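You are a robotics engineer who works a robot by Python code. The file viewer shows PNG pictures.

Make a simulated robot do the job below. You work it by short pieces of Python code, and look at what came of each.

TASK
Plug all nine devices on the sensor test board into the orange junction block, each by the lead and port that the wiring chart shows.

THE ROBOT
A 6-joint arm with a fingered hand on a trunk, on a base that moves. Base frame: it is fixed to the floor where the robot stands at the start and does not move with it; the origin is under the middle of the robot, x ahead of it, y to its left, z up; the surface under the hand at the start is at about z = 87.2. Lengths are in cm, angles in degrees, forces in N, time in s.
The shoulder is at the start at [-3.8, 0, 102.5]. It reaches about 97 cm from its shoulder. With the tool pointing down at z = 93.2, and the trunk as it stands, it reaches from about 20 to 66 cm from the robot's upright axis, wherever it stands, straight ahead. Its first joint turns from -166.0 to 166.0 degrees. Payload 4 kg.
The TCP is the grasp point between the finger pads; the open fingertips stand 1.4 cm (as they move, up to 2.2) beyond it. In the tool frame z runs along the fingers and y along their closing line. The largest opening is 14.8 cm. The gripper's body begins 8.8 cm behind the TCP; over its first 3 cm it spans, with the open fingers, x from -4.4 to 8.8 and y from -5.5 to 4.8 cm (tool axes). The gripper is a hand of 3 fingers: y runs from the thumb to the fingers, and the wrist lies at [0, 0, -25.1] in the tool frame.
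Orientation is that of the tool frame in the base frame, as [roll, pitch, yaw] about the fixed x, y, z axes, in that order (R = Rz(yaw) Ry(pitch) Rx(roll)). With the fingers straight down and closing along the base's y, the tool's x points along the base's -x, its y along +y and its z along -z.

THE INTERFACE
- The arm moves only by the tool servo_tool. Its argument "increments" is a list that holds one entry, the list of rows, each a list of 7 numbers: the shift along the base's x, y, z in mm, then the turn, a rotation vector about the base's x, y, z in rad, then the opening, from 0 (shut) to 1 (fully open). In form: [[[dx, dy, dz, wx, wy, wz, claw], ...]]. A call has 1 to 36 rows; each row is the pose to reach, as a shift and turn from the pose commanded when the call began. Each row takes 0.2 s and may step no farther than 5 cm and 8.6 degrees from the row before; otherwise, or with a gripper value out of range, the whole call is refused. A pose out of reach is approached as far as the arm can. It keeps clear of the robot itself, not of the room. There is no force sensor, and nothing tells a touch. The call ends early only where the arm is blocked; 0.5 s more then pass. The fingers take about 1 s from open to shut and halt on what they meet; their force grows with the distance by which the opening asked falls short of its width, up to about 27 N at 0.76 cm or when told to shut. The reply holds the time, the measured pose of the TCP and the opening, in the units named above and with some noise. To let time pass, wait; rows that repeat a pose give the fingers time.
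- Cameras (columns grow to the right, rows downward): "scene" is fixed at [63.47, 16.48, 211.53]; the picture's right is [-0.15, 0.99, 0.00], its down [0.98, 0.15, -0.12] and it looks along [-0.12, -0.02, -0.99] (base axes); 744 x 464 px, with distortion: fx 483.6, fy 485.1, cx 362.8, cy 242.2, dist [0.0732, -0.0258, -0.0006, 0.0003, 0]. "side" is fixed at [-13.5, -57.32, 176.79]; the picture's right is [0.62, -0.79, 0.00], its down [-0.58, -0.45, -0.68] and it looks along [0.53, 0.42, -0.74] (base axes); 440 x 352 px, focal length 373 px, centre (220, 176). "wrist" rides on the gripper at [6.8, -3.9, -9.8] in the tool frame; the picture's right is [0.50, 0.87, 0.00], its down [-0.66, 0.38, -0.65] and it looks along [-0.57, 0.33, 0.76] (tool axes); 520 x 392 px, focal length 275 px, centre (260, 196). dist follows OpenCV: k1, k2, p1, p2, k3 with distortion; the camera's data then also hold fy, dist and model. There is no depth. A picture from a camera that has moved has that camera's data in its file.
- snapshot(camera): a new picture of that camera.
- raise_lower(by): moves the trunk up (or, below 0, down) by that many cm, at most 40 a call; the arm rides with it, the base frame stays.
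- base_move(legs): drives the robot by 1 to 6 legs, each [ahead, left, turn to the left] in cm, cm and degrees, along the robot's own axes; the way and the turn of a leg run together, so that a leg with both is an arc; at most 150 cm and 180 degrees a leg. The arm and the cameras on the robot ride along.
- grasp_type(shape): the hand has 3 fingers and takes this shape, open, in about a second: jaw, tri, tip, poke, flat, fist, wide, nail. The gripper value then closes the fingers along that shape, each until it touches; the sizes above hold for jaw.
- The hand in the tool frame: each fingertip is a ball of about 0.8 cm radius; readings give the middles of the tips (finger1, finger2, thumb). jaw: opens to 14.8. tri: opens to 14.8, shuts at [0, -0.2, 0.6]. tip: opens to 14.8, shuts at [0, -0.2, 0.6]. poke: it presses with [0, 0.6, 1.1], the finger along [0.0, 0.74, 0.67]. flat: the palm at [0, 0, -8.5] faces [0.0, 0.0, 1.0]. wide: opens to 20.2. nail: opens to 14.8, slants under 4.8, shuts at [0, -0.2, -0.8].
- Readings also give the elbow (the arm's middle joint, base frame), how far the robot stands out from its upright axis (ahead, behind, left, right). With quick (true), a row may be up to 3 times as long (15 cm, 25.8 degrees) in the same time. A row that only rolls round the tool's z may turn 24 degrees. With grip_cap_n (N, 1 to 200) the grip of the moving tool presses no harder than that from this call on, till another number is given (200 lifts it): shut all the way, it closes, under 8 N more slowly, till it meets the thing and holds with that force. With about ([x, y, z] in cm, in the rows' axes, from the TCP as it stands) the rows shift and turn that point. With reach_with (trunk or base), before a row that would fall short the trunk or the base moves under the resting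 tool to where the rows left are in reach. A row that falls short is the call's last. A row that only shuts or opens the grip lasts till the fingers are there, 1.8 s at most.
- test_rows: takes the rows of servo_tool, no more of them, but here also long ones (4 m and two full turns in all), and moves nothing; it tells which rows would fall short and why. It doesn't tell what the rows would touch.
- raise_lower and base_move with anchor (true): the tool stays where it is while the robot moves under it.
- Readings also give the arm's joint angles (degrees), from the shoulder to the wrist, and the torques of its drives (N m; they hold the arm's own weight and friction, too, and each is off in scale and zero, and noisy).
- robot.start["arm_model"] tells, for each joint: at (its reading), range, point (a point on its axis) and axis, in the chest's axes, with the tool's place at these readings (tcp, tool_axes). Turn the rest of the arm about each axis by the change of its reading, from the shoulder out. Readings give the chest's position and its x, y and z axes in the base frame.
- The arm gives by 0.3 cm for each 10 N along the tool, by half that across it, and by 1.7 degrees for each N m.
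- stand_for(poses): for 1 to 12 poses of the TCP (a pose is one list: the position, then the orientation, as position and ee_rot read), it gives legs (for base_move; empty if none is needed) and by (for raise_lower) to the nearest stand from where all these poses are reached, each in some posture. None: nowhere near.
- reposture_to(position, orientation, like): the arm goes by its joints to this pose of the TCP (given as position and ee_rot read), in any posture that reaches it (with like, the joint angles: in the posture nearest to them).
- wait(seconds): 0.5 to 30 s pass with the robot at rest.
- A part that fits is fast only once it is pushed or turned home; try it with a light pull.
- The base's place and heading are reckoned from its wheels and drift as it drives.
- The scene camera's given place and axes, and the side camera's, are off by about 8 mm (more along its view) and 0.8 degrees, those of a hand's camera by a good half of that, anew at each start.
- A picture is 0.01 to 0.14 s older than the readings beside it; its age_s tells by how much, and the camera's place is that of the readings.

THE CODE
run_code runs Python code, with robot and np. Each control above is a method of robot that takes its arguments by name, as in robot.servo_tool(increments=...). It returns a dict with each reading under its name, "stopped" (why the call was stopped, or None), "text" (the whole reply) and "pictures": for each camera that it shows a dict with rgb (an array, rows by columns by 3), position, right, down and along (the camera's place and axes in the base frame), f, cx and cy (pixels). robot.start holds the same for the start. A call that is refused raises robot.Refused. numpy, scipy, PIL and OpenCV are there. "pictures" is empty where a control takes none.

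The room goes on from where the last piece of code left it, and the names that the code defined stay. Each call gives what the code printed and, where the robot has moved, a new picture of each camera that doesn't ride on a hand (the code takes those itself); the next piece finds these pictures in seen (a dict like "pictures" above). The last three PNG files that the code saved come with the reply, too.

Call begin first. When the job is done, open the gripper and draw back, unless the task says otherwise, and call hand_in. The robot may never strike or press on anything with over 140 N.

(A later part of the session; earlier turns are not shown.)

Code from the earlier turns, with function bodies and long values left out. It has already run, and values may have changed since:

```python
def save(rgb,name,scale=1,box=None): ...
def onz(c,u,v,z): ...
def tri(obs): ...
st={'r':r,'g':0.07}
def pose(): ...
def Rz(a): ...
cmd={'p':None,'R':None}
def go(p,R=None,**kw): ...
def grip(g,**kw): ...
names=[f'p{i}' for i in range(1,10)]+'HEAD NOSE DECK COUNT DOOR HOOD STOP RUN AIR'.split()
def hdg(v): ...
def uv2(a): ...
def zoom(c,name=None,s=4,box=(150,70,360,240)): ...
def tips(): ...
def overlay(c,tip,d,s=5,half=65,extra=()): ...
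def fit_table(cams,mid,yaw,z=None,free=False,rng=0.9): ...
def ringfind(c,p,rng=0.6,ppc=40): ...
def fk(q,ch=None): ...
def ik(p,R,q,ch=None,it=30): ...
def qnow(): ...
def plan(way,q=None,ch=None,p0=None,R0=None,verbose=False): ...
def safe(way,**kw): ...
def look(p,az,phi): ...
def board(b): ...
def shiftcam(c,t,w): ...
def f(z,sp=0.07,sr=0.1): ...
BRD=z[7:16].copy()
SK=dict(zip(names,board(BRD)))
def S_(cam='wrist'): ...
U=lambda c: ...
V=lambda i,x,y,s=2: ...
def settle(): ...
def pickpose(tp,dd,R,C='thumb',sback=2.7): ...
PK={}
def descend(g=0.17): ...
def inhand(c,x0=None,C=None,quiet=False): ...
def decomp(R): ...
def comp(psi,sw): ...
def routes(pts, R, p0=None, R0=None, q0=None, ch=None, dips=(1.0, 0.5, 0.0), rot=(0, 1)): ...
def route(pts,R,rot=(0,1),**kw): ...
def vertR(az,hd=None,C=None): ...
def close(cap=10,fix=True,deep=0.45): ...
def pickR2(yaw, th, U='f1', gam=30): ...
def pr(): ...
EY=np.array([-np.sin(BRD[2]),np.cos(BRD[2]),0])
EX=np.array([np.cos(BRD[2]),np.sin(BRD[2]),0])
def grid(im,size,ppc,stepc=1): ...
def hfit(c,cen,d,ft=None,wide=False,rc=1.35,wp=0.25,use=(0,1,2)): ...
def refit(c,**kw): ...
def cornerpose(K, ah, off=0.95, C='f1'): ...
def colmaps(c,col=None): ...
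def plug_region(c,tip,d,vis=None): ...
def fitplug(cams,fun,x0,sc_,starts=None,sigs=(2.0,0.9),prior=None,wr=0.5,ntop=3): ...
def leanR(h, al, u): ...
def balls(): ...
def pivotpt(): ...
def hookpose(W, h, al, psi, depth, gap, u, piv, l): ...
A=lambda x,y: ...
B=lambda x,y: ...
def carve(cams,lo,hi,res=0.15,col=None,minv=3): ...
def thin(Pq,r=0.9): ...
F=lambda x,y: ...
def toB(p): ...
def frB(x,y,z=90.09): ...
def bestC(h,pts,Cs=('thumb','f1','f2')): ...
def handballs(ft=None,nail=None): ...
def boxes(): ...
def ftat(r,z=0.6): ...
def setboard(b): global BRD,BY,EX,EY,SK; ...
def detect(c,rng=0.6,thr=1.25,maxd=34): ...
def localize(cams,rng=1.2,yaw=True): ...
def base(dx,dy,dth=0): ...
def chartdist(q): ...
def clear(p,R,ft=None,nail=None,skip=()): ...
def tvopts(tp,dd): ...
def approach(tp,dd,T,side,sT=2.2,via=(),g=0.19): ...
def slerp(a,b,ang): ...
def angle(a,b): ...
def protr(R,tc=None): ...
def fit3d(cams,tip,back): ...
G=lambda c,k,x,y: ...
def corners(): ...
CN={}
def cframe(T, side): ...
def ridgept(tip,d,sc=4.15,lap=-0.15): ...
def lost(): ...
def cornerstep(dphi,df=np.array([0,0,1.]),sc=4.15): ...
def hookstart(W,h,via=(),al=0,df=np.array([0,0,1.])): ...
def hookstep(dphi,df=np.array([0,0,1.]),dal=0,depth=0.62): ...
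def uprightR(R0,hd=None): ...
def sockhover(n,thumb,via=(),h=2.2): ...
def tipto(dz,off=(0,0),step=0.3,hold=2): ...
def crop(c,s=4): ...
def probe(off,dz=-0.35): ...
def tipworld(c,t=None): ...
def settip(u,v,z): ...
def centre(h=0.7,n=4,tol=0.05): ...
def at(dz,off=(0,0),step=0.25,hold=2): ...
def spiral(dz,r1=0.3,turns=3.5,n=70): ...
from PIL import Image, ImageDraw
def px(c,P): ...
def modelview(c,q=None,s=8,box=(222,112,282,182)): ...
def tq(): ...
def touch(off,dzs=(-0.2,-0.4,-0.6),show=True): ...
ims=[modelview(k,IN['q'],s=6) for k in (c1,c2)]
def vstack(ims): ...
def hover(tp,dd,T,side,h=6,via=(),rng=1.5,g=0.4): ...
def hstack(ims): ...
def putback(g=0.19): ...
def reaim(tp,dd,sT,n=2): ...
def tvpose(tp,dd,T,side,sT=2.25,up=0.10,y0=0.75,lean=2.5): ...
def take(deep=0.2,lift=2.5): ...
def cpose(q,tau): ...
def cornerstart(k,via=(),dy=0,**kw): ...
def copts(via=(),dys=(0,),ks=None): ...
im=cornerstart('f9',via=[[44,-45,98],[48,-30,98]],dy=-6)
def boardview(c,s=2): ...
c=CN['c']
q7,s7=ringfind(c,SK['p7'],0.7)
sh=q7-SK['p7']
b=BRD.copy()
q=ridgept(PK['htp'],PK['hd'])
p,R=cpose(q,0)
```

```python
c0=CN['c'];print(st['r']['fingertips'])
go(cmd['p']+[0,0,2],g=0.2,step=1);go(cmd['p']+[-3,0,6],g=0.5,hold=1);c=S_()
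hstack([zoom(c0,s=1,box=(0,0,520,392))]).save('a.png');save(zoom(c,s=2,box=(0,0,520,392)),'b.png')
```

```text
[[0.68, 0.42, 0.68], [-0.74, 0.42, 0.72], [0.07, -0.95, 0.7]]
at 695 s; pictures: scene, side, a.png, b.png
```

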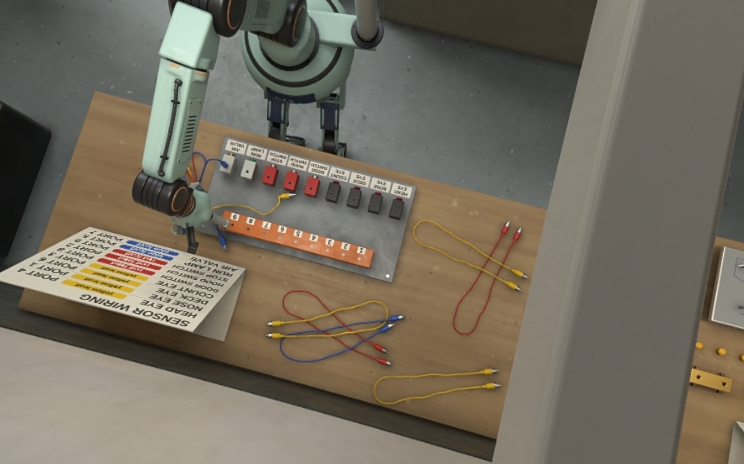

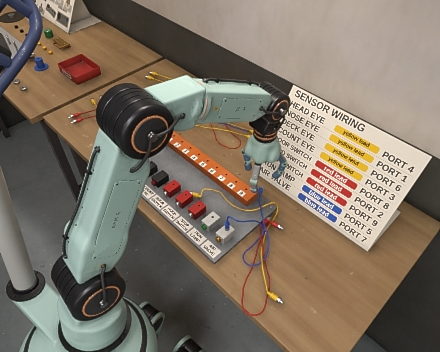

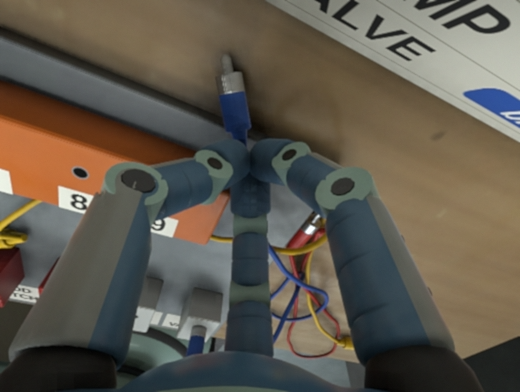

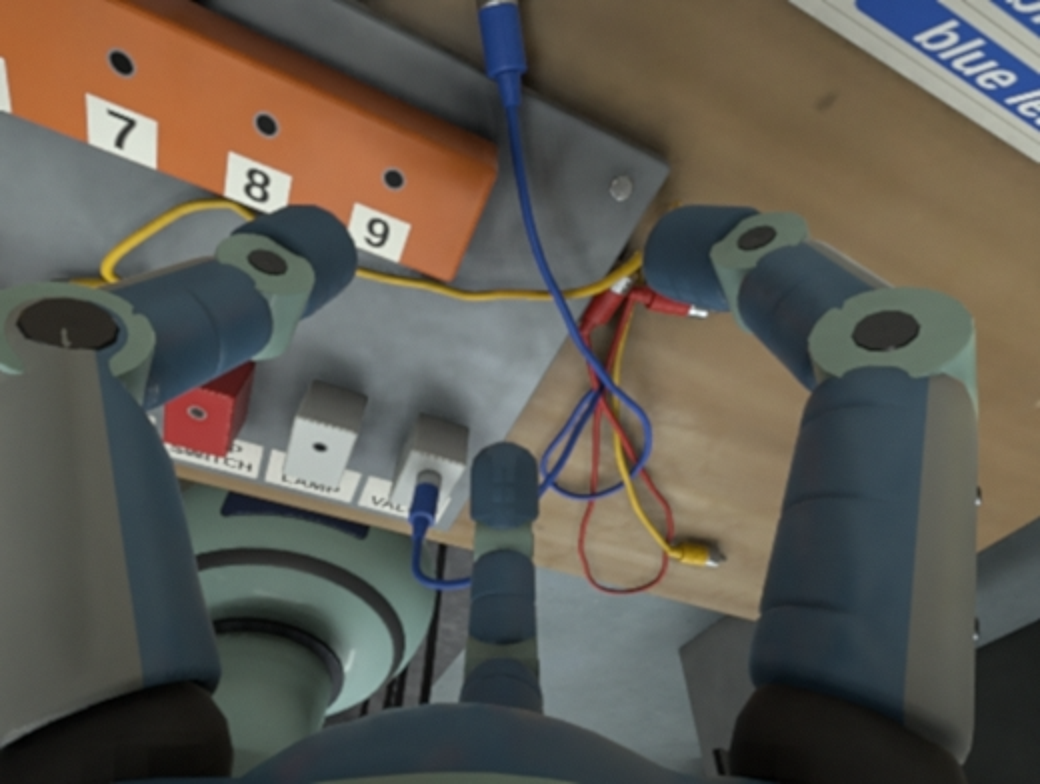

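```python
localize([c],0.9,yaw=False)
go(cmd['p']+[2.5,1,0.5],hold=1);settle();cA=S_();print(clear(*pose()))
cs=S_('side')
go(cmd['p']+[-0.5,4,1],hold=1);settle();cB=S_();print(clear(*pose()))
localize([cA,cB],0.9,yaw=True)
rb=onz(c,255,48,87.2);m=onz(c,250,5,86.8);print(rb,m,hdg(m-rb))
tp,dd,s=fit_table([cA,cB],m,hdg(m-rb),86.8,free=True,rng=0.6);print(tp,dd,hdg(dd),s)
hstack([overlay(cA,tp,dd,s=4,half=60),overlay(cB,tp,dd,s=4,half=60)]).save('a.png');tvopts(tp,dd)
```

```text
board shift [-0.19  0.1 ] yaw 0.00 n 5 res med 0.04 max 0.06
(7.77, 'chart', 2)
(8.88, 'block', 7)
board shift [-0.03  0.06] yaw -0.14 n 13 res med 0.05 max 0.10
[ 51.54 -22.98  87.2 ] [ 53.86 -21.95  86.8 ] 23.924841279338903
[ 55.32 -21.02  86.17] [ 0.88  0.43 -0.21] 26.216635569754825 0.6388848531020446
f1 1 cam az 147 (-0.8, 'chart', 12) (160, np.float64(-59.0))
f1 -1 cam az -33 (-2.15, 'chart', 22) (-21, np.float64(119.0))
f2 1 cam az -92 (-0.8, 'chart', 19) no route
f2 -1 cam az 87 (-1.0, 'block', 16) (99, np.float64(-1.0))
thumb 1 cam az 29 (-0.8, 'chart', 5) (40, np.float64(61.0))
thumb -1 cam az -152 (-1.0, 'block', 2) (219, np.float64(-121.0))
at 698 s; pictures: scene, side, a.png
```

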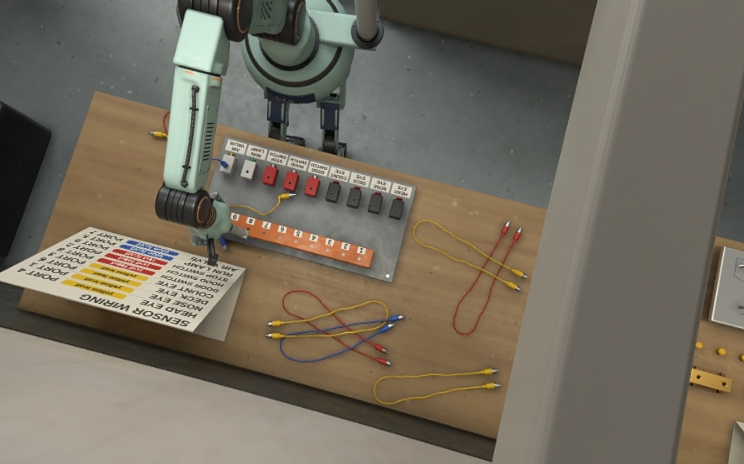

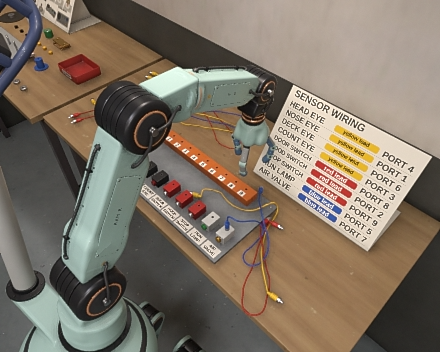

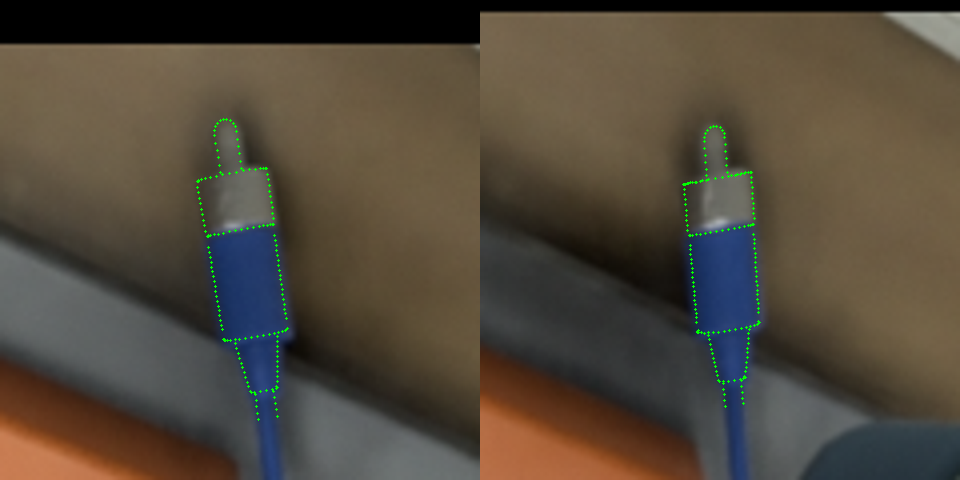

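```python
hstack([zoom(cA,s=1,box=(0,0,520,392)),zoom(cB,s=1,box=(0,0,520,392))]).save('a.png')
```

```text
at 698 s; pictures: a.png
```

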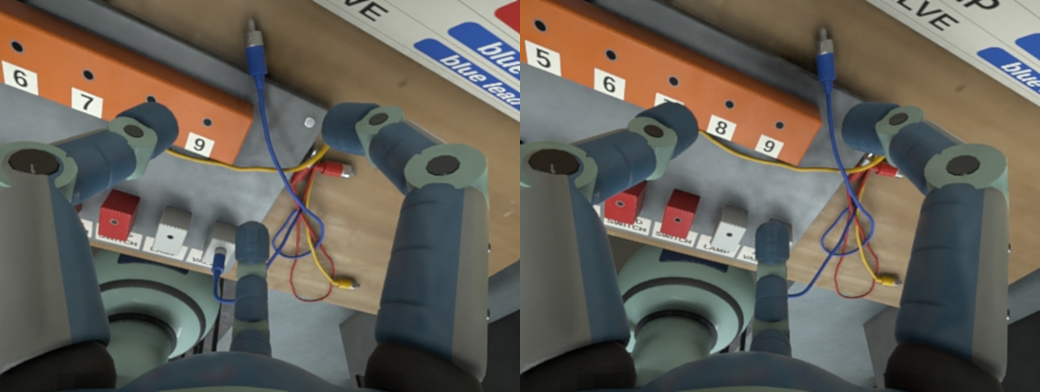

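```python
go(cmd['p']+[-3,-14,0],hold=1);settle();cC=S_();print(clear(*pose()))
Pq=carve([c,cA,cB,cC],(38,-36,86),(53,-19,93),0.15,minv=4);print(len(Pq));Pq=Pq[np.argsort(-Pq[:,0])];print(thin(Pq))
save(zoom(cC,s=2,box=(0,0,520,392)),'a.png')
```

```text
(10.3, 'chart', 2)
1744
[[ 50.31 -23.4   88.31]
 [ 50.45 -23.2   87.45]
 [ 49.26 -23.97  88.91]
 [ 49.03 -23.93  87.97]
 [ 48.15 -24.6   89.34]
 [ 47.42 -24.94  88.71]
 [ 46.95 -25.48  89.82]
 [ 46.1  -26.26  90.12]
 [ 46.02 -25.97  88.97]
 [ 45.16 -27.09  89.97]
 [ 44.75 -27.19  89.08]
 [ 44.27 -27.91  90.07]
 [ 44.11 -28.39  90.76]
 [ 43.44 -28.61  89.46]
 [ 42.89 -29.4   89.95]
 [ 42.12 -29.9   88.98]
 [ 41.92 -30.76  90.01]
 [ 41.42 -30.35  88.27]
 [ 40.97 -31.43  88.86]
 [ 40.44 -31.27  87.51]
 [ 40.06 -32.21  87.91]
 [ 39.69 -31.65  86.54]
 [ 39.17 -32.89  86.85]
 [ 38.58 -28.71  92.71]
 [ 38.7  -32.9   86.05]]
at 700 s; pictures: scene, side, a.png
```

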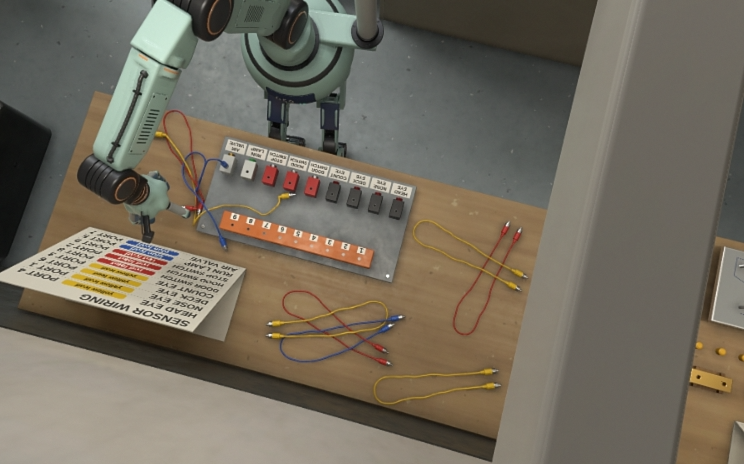

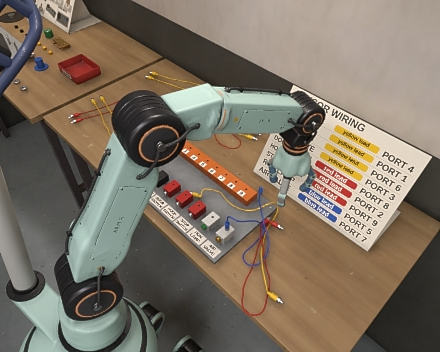

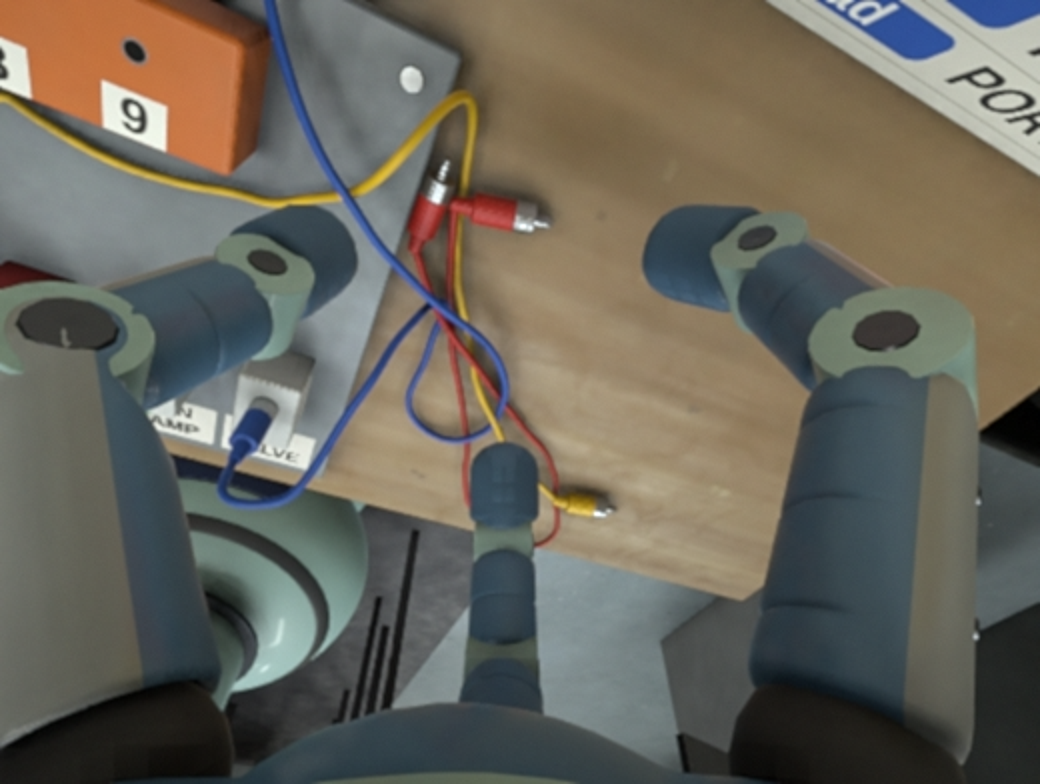

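```python
def cpinchpose(q,d,T,side): return tvpose(np.array(q,float),np.array(d,float)/np.linalg.norm(d),T,side,0,0,0.3,0)
q=np.array([45.9,-26.3,89.5]);d=uv2(42)
p,R=cpinchpose(q,d,'thumb',1);print(clear(p,R,ftat(1.9)))
route([p+[0,0,5]],R,g=0.3);go(p+[0,0,2],R,hold=2);settle();cD=S_()
Pq=carve([c,cA,cB,cC,cD],(43,-30,86),(49,-22,93),0.1,minv=5);print(len(Pq))
for x in (44.5,45.2,45.9,46.6,47.3):
    m=abs(Pq[:,0]-x)<0.15;print(Pq[m].mean(0),Pq[m,2].min(),Pq[m,2].max())
save(zoom(cD,s=3,box=(100,30,420,300)),'a.png')
```

```text
(1.35, 'block', 16)
1542
[ 44.49 -27.72  90.19] 89.4999999999998 90.59999999999974
[ 45.21 -27.07  89.96] 89.4999999999998 90.49999999999974
[ 45.91 -26.38  89.83] 89.29999999999981 90.39999999999975
[ 46.6  -25.76  89.79] 89.09999999999982 90.39999999999975
[ 47.3  -25.19  89.56] 88.99999999999983 90.09999999999977
at 703 s; pictures: scene, side, a.png
```

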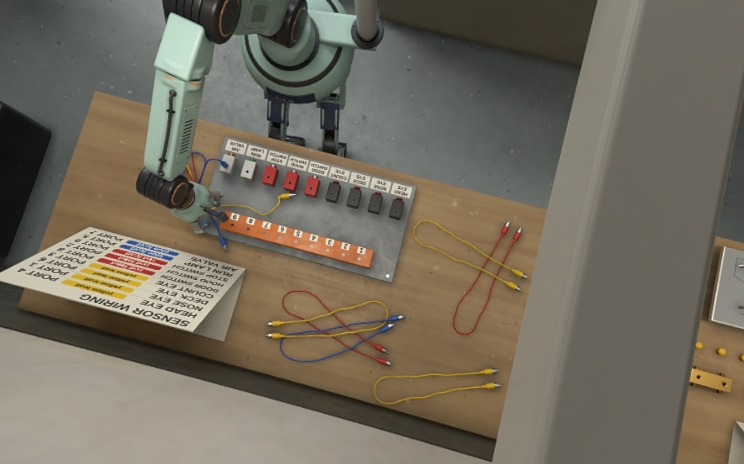

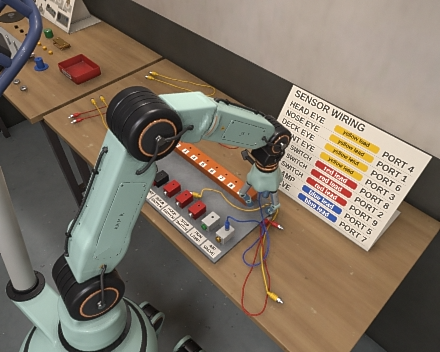

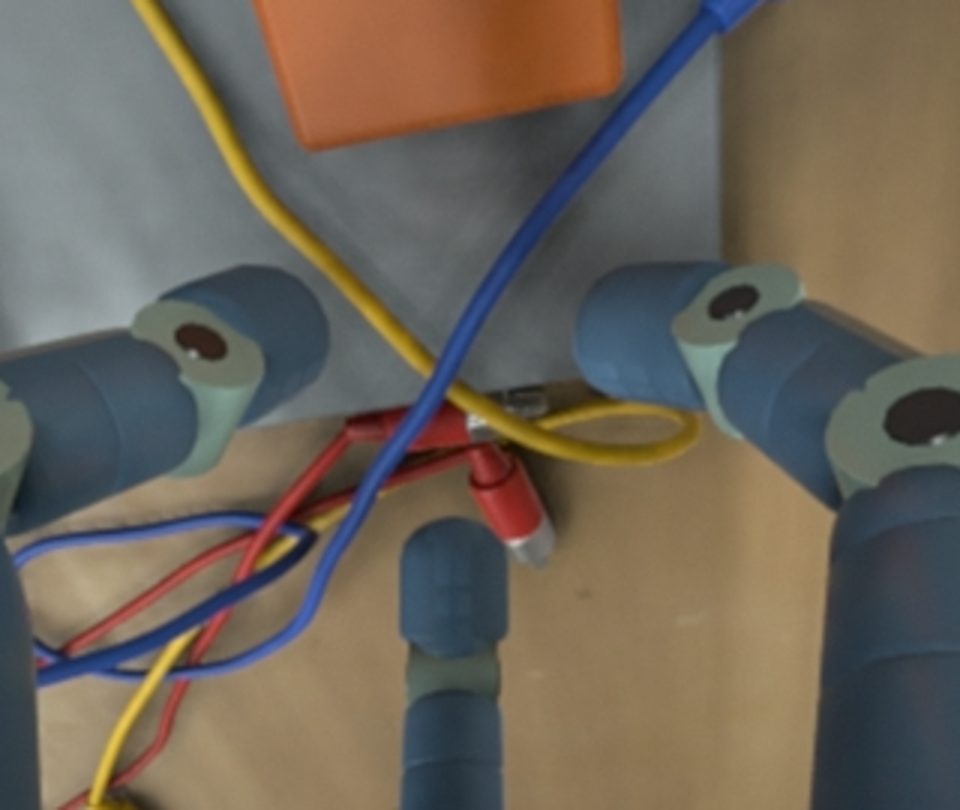

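```python
Pq=carve([c,cA,cB,cC,cD],(41,-32,86),(46,-26,93),0.1,minv=5)
for x in (42.5,43.2,43.9,44.5):
    m=abs(Pq[:,0]-x)<0.15;print(Pq[m].mean(0),Pq[m,2].min(),Pq[m,2].max())
m=abs(Pq[:,0]-43.9)<0.3;q=Pq[m].mean(0)-[0,0,0.1];d=uv2(47)
p,R=cpinchpose(q,d,'thumb',1)
go(p+[0,0,2],R,g=0.15);go(p,R,step=0.6,hold=2);grip(0.05,grip_cap_n=4);print(st['r']['fingertips']);c1=S_()
go(p+[0,0,5],R,step=0.8,hold=2);c2=S_()
hstack([zoom(k,s=2,box=(140,0,400,260)) for k in (c1,c2)]).save('a.png')
```

```text
[ 42.5  -29.74  89.55] 88.99999999999983 90.09999999999977
[ 43.18 -29.06  89.87] 89.3999999999998 90.29999999999976
[ 43.94 -28.13  89.68] 89.3999999999998 89.99999999999977
[ 44.49 -27.72  90.19] 89.4999999999998 90.59999999999974
[[0.95, 0.49, 0.56], [-0.96, 0.39, 0.46], [-0.01, -1.15, 0.57]]
at 708 s; pictures: scene, side, a.png
```

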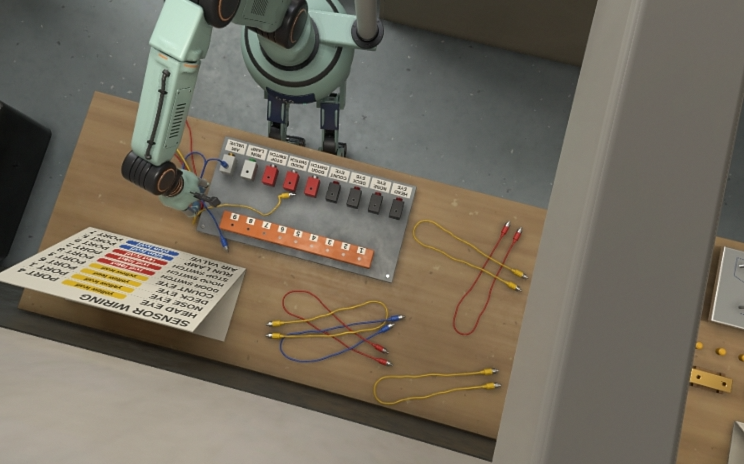

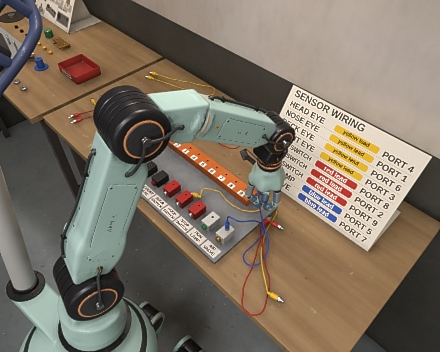

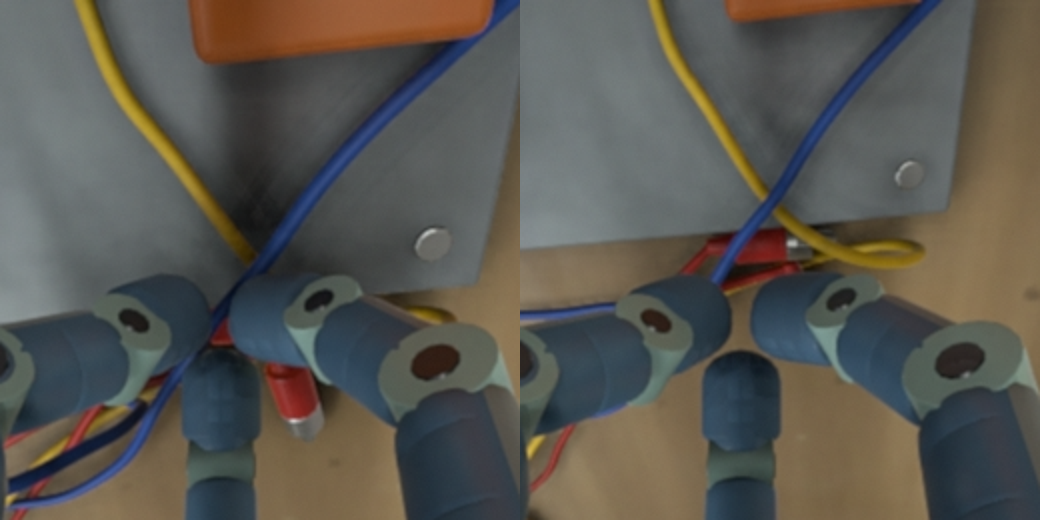

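```python
go(p+[0,0,2],R,g=0.15);go(p-[0,0,0.55],R,step=0.6,hold=2);grip(0.025,grip_cap_n=4);print(st['r']['fingertips']);c1=S_()
go(p+[0,0,5],R,step=0.8,hold=2);c2=S_();print(st['r']['fingertips'])
hstack([zoom(k,s=2,box=(140,0,400,260)) for k in (c1,c2)]).save('a.png')
```

```text
[[0.77, 0.45, 0.5], [-0.91, 0.5, 0.57], [0.02, -0.97, 0.67]]
[[0.77, 0.45, 0.5], [-0.8, 0.48, 0.6], [0.02, -0.97, 0.67]]
at 714 s; pictures: scene, side, a.png
```

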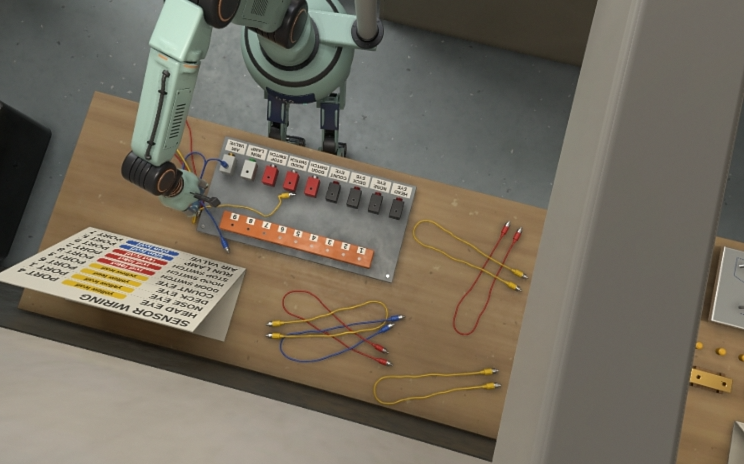

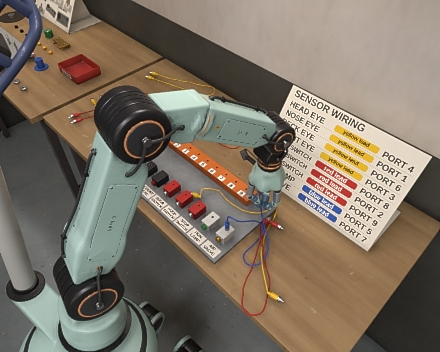

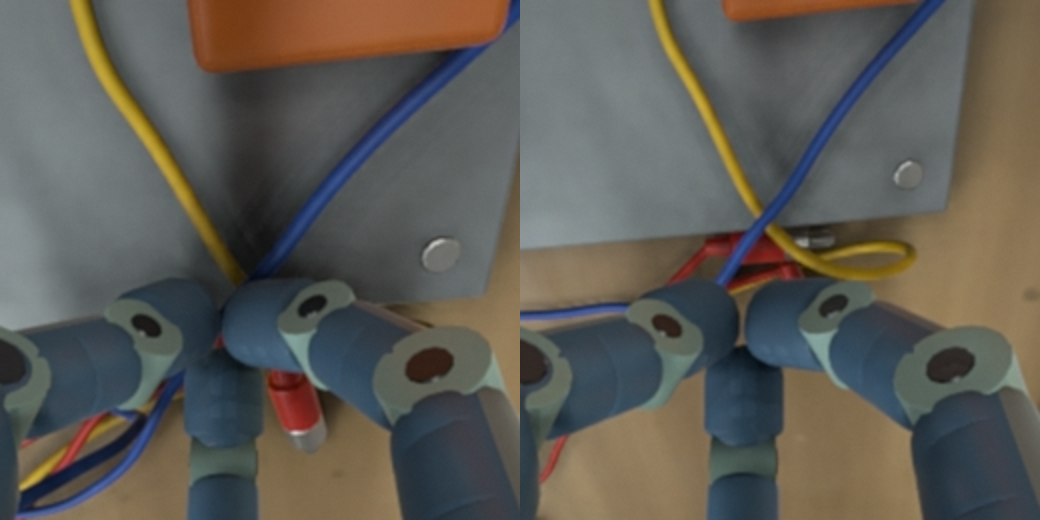

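```python
cE=c2;q=np.array([43.2,-29.05,89.8]);d=uv2(47)
p,R=cpinchpose(q,d,'f1',-1);print(clear(p-[0,0,0.8],R,ftat(1.9)))
route([p+[0,0,3]],R,g=0.15);go(p+[0,0,1.5],R,hold=2);settle();cF=S_()
Pq=carve([cE,cF,cC,cA],(41,-32,86),(46,-26,93),0.1,minv=3)
for x in (42.5,43.2,43.9,44.5):
    m=abs(Pq[:,0]-x)<0.15
    if m.any(): print(Pq[m].mean(0),Pq[m,2].min(),Pq[m,2].max())
go(p-[0,0,0.7],R,step=0.6,hold=2);c0=S_();grip(0.02,grip_cap_n=4);print(st['r']['fingertips']);c1=S_()
go(p+[0,0,4],R,step=0.8,hold=2);c2=S_();print(st['r']['fingertips'])
hstack([zoom(k,s=2,box=(160,30,360,260)) for k in (c0,c1,c2)]).save('a.png')
```

```text
(1.15, 'board', 14)
[ 42.5  -30.69  90.69] 89.79999999999978 91.3999999999997
[ 43.19 -30.32  91.48] 89.3999999999998 92.39999999999964
[ 43.9  -29.09  90.89] 89.3999999999998 92.69999999999962
[ 44.51 -28.15  90.55] 89.3999999999998 92.09999999999965
[[0.84, 0.51, 0.59], [-0.98, 0.5, 0.58], [-0.09, -0.97, 0.6]]
[[0.84, 0.51, 0.59], [-0.98, 0.5, 0.58], [-0.09, -0.97, 0.6]]
at 723 s; pictures: scene, side, a.png
```

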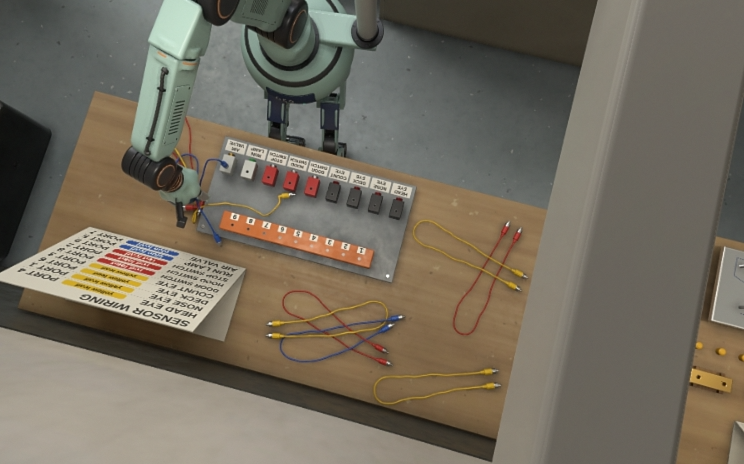

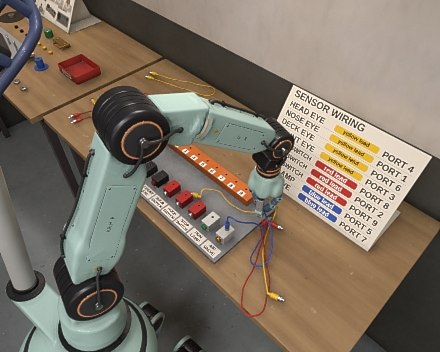

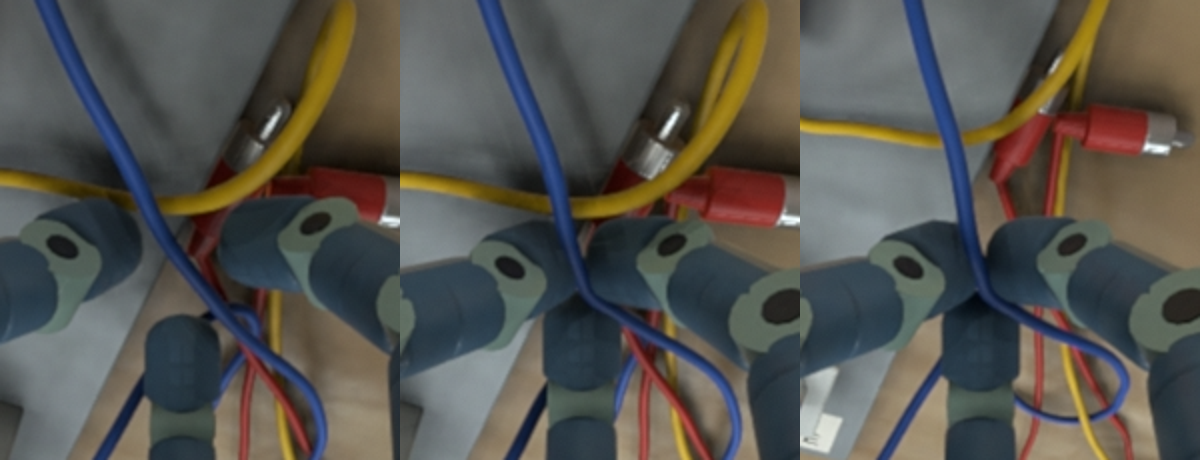

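```python
go([42,-30,98],R,step=1.2);R2=Rz(-45)@R;route([[39,-35,98]],R2,step=1.2,astep=5);c1=S_()
R3=Rz(-110)@R;route([[39,-36,97]],R3,step=1.2,astep=5);settle();c2=S_()
hstack([zoom(k,s=1,box=(0,0,520,392)) for k in (c1,c2)]).save('a.png')
```

```text
Traceback (most recent call last):
  File "code128", line 2, in <module>
    R3=Rz(-110)@R;route([[39,-36,97]],R3,step=1.2,astep=5);settle();c2=S_()
                  ~~~~~^^^^^^^^^^^^^^^^^^^^^^^^^^^^^^^^^^^
  File "code34", line 27, in route
    if way is None: raise RuntimeError('no route '+str(Q))
                    ^^^^^^^^^^^^^^^^^^^^^^^^^^^^^^^^^^^^^^
RuntimeError: no route ['limit [ 31.14   8.06 104.07   6.51  58.76 172.04]', 'limit [ 31.14   8.06 104.07   6.51  58.76 172.04]', 'limit [ 31.14   8.06 104.07   6.51  58.76 172.04]', 'limit [  31.21    8.17  104.06    6.51   58.67 -175.38]', 'limit [  31.21    8.17  104.06    6.51   58.67 -175.38]', 'limit [  31.21    8.17  104.06    6.51   58.67 -175.38]']
at 727 s; pictures: scene, side
```

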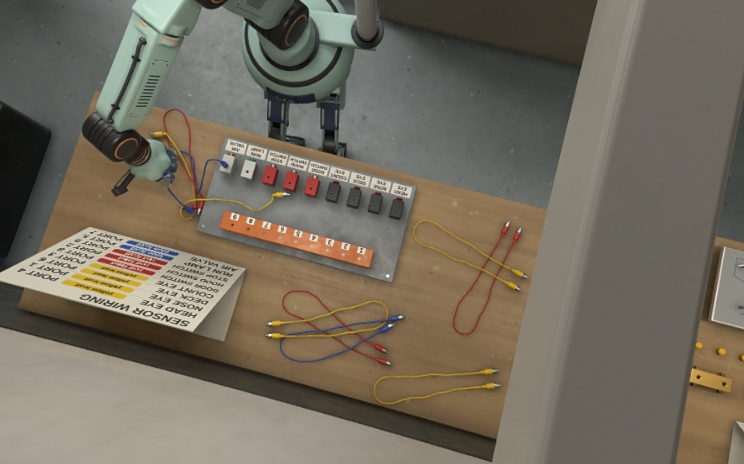

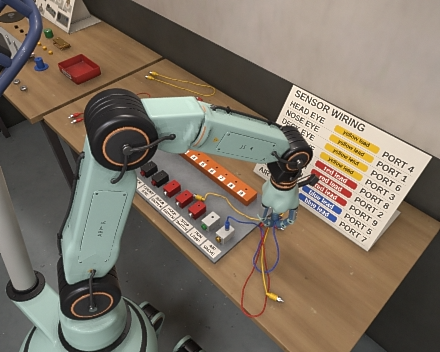

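```python
c2=S_();save(zoom(c2,s=2,box=(0,0,520,392)),'a.png');print(qnow())
```

```text
[ 30.3   6.9 104.1   6.7  59.8 114.2]
at 728 s; pictures: a.png
```

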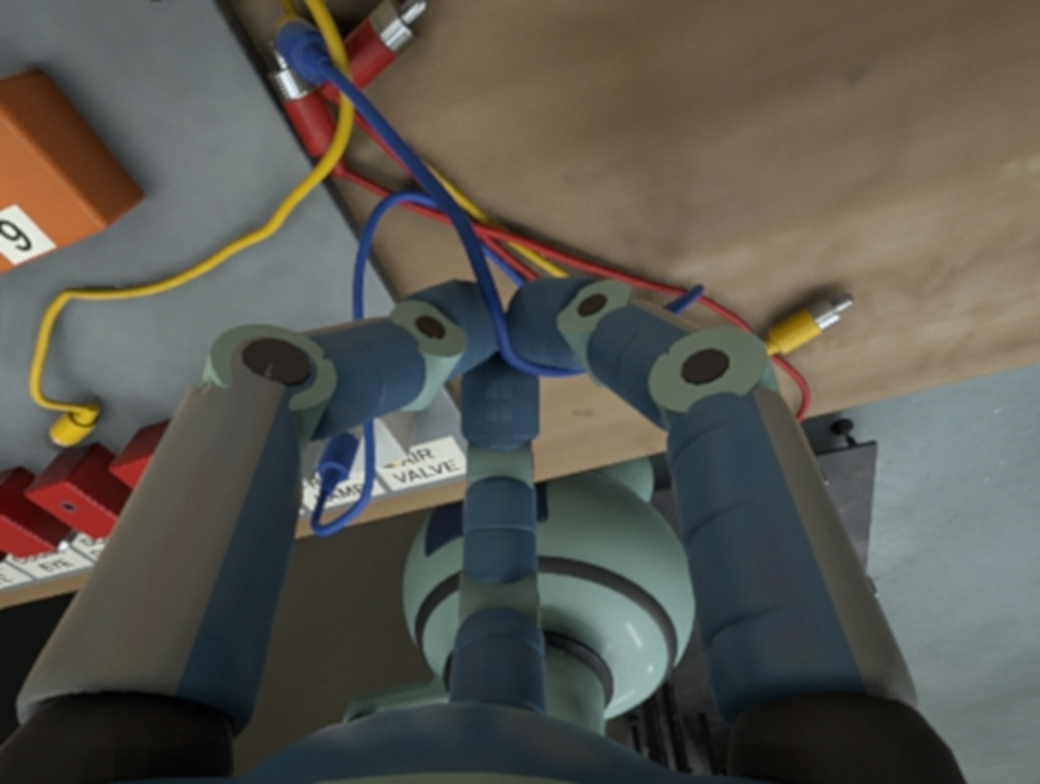

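```python
go([40,-34,103],R2,step=1.0,hold=1);c1=S_()
R3=Rz(-88)@R;route([[39,-40,103]],R3,step=1.2,astep=5);settle();c2=S_()
hstack([zoom(k,s=1,box=(0,0,520,392)) for k in (c1,c2)]).save('a.png')
```

```text
at 733 s; pictures: scene, side, a.png
```

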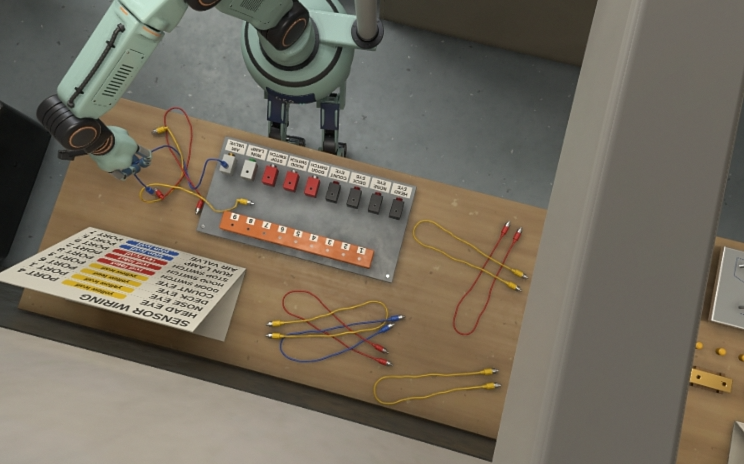

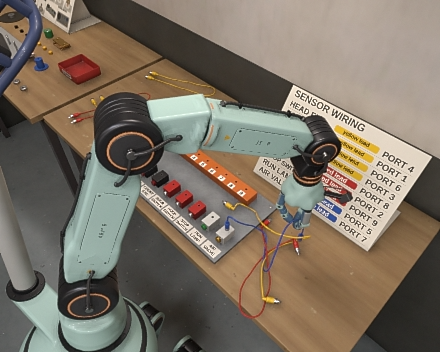

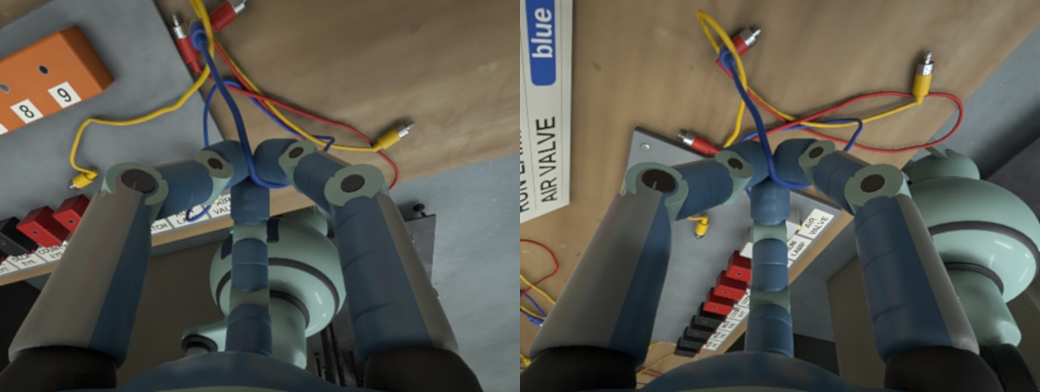

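```python
cs=S_('side');save(zoom(c2,s=5,box=(140,0,340,200)),'a.png');save(zoom(cs,s=6,box=(215,170,345,320)),'b.png')
```

```text
at 734 s; pictures: a.png, b.png
```

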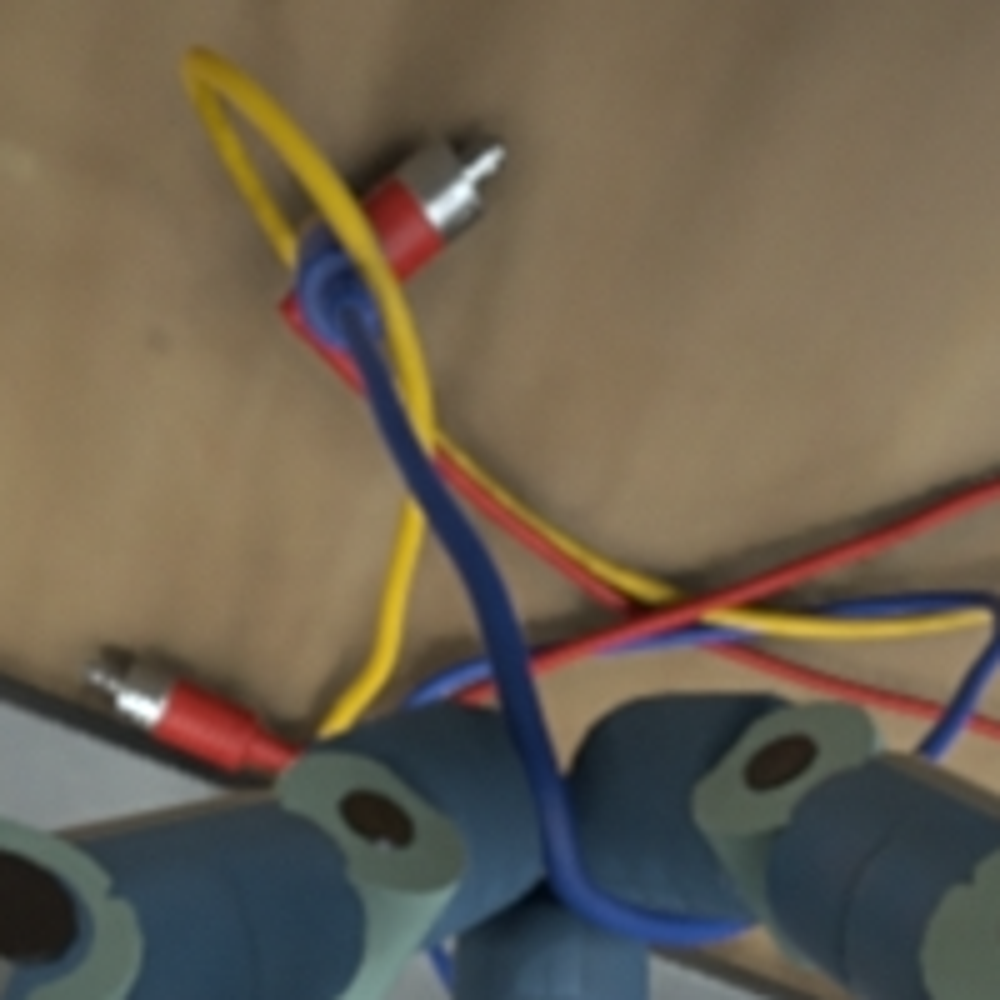

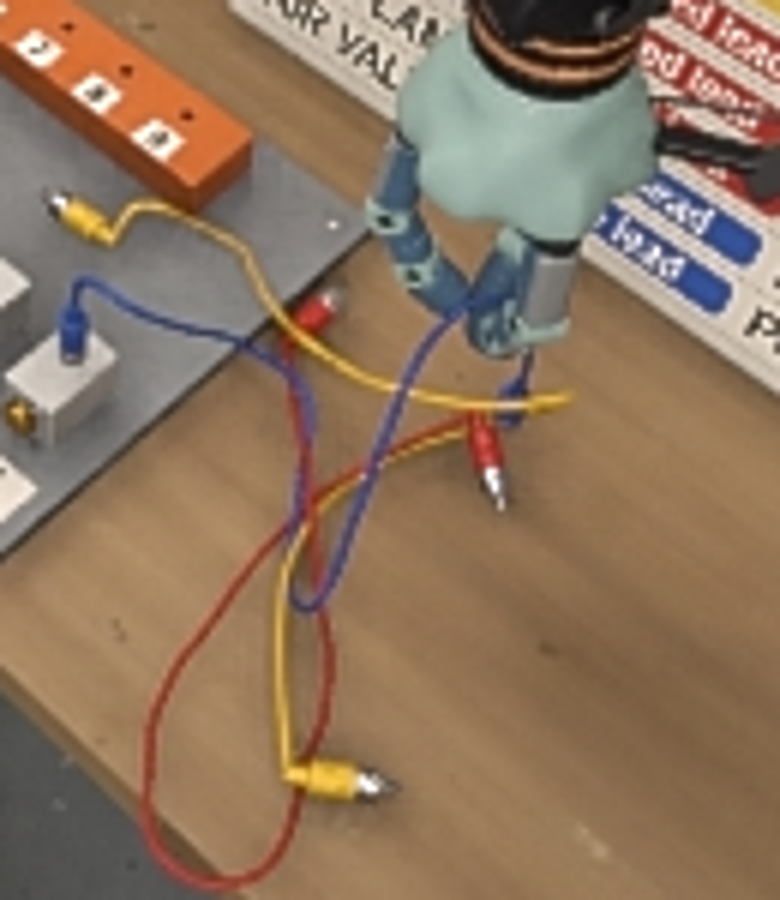

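```python
print(c2['right'],clear(np.array([43,-37,106.]),R3))
go([43,-37,103],R3,step=1.0,hold=1);c1=S_();go([43,-37,107],R3,step=1.0,hold=2);c2=S_()
hstack([zoom(k,s=2,box=(120,0,380,260)) for k in (c1,c2)]).save('a.png');save(zoom(S_('side'),s=5,box=(215,150,345,320)),'b.png')
```

```text
[-0.94 -0.34  0.01] (17.67, 'plug AIR', 9)
at 738 s; pictures: scene, side, a.png, b.png
```

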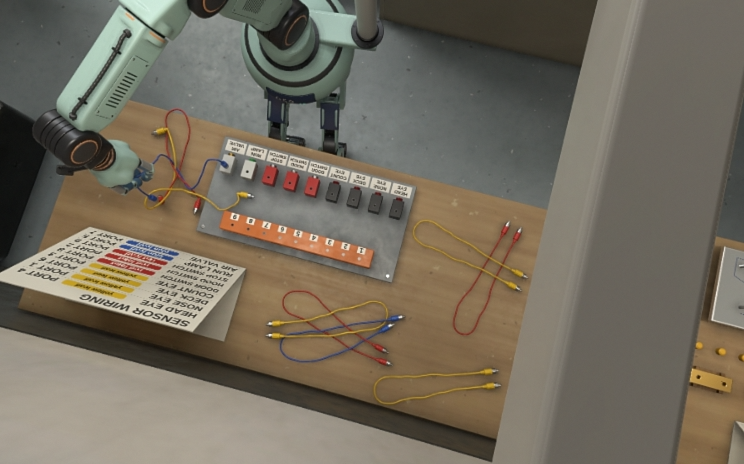

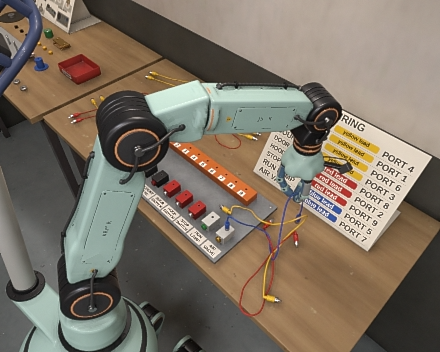

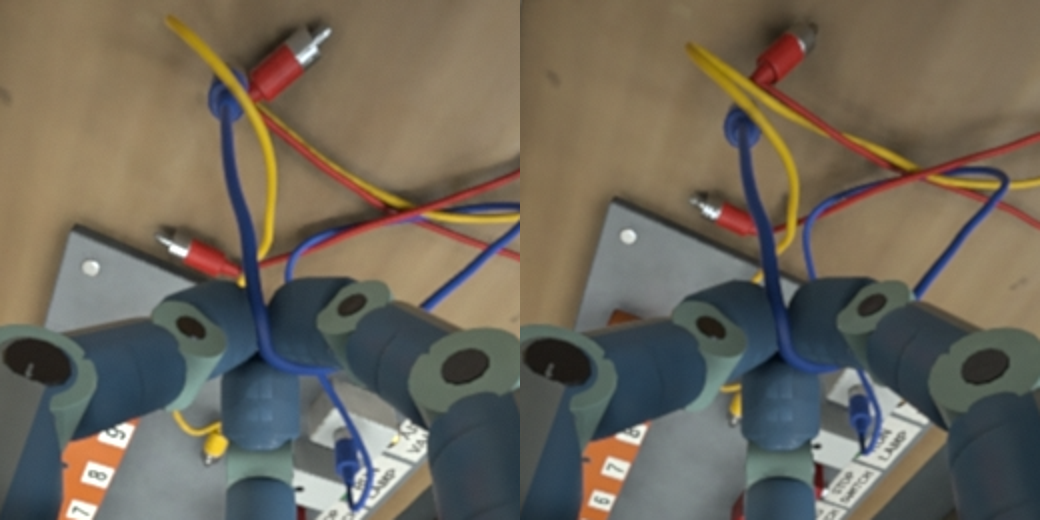

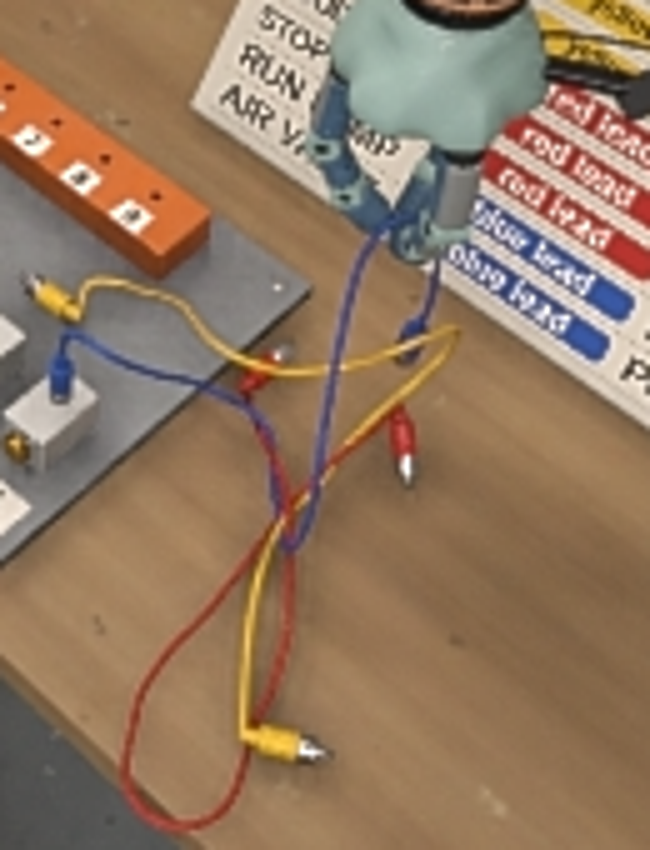

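```python
cs=S_('side')
for nm,a,b in [('blue',(231,62.5),(297.4,218)),('ykink',(205,23),(306,216)),('redtip',(266,14),(296.5,246)),('bluebend',(363,90),(273,260))]:
    try: print(nm,tri([(c2,*a),(cs,*b)]))
    except Exception as e: print(e)
```

```text
blue (array([ 45.03, -38.  ,  96.78]), [array([-2.79,  9.07]), array([1.82, 1.57])])
ykink (array([ 47.19, -39.56,  96.64]), [array([-2.1 , 12.88]), array([2.42, 1.61])])
redtip (array([ 43.04, -40.48,  88.22]), [array([-1.64,  8.41]), array([2.13, 1.2 ])])
bluebend (array([ 33.06, -38.55,  92.28]), [array([-2.78,  5.88]), array([1.7 , 1.33])])
at 738 s; pictures: none, as the robot has not moved
```

```python
R4=Rz(-95)@R
go([47,-41,106],R3,step=1.0);go([46,-50,103],R4,step=1.0,hold=1);c1=S_();print(clear(*pose()),qnow())
go([43,-52,98],R4,step=1.0,hold=2);c2=S_();print(clear(*pose()))
hstack([zoom(k,s=1,box=(0,0,520,392)) for k in (c1,c2)]).save('a.png');save(zoom(S_('side'),s=4,box=(215,170,385,320)),'b.png')
```

```text
(12.76, 'chart', 19) [ 40.5  27.6  64.2   7.1  80.1 156.1]
(10.76, 'table', 0)
at 746 s; pictures: scene, side, a.png, b.png
```

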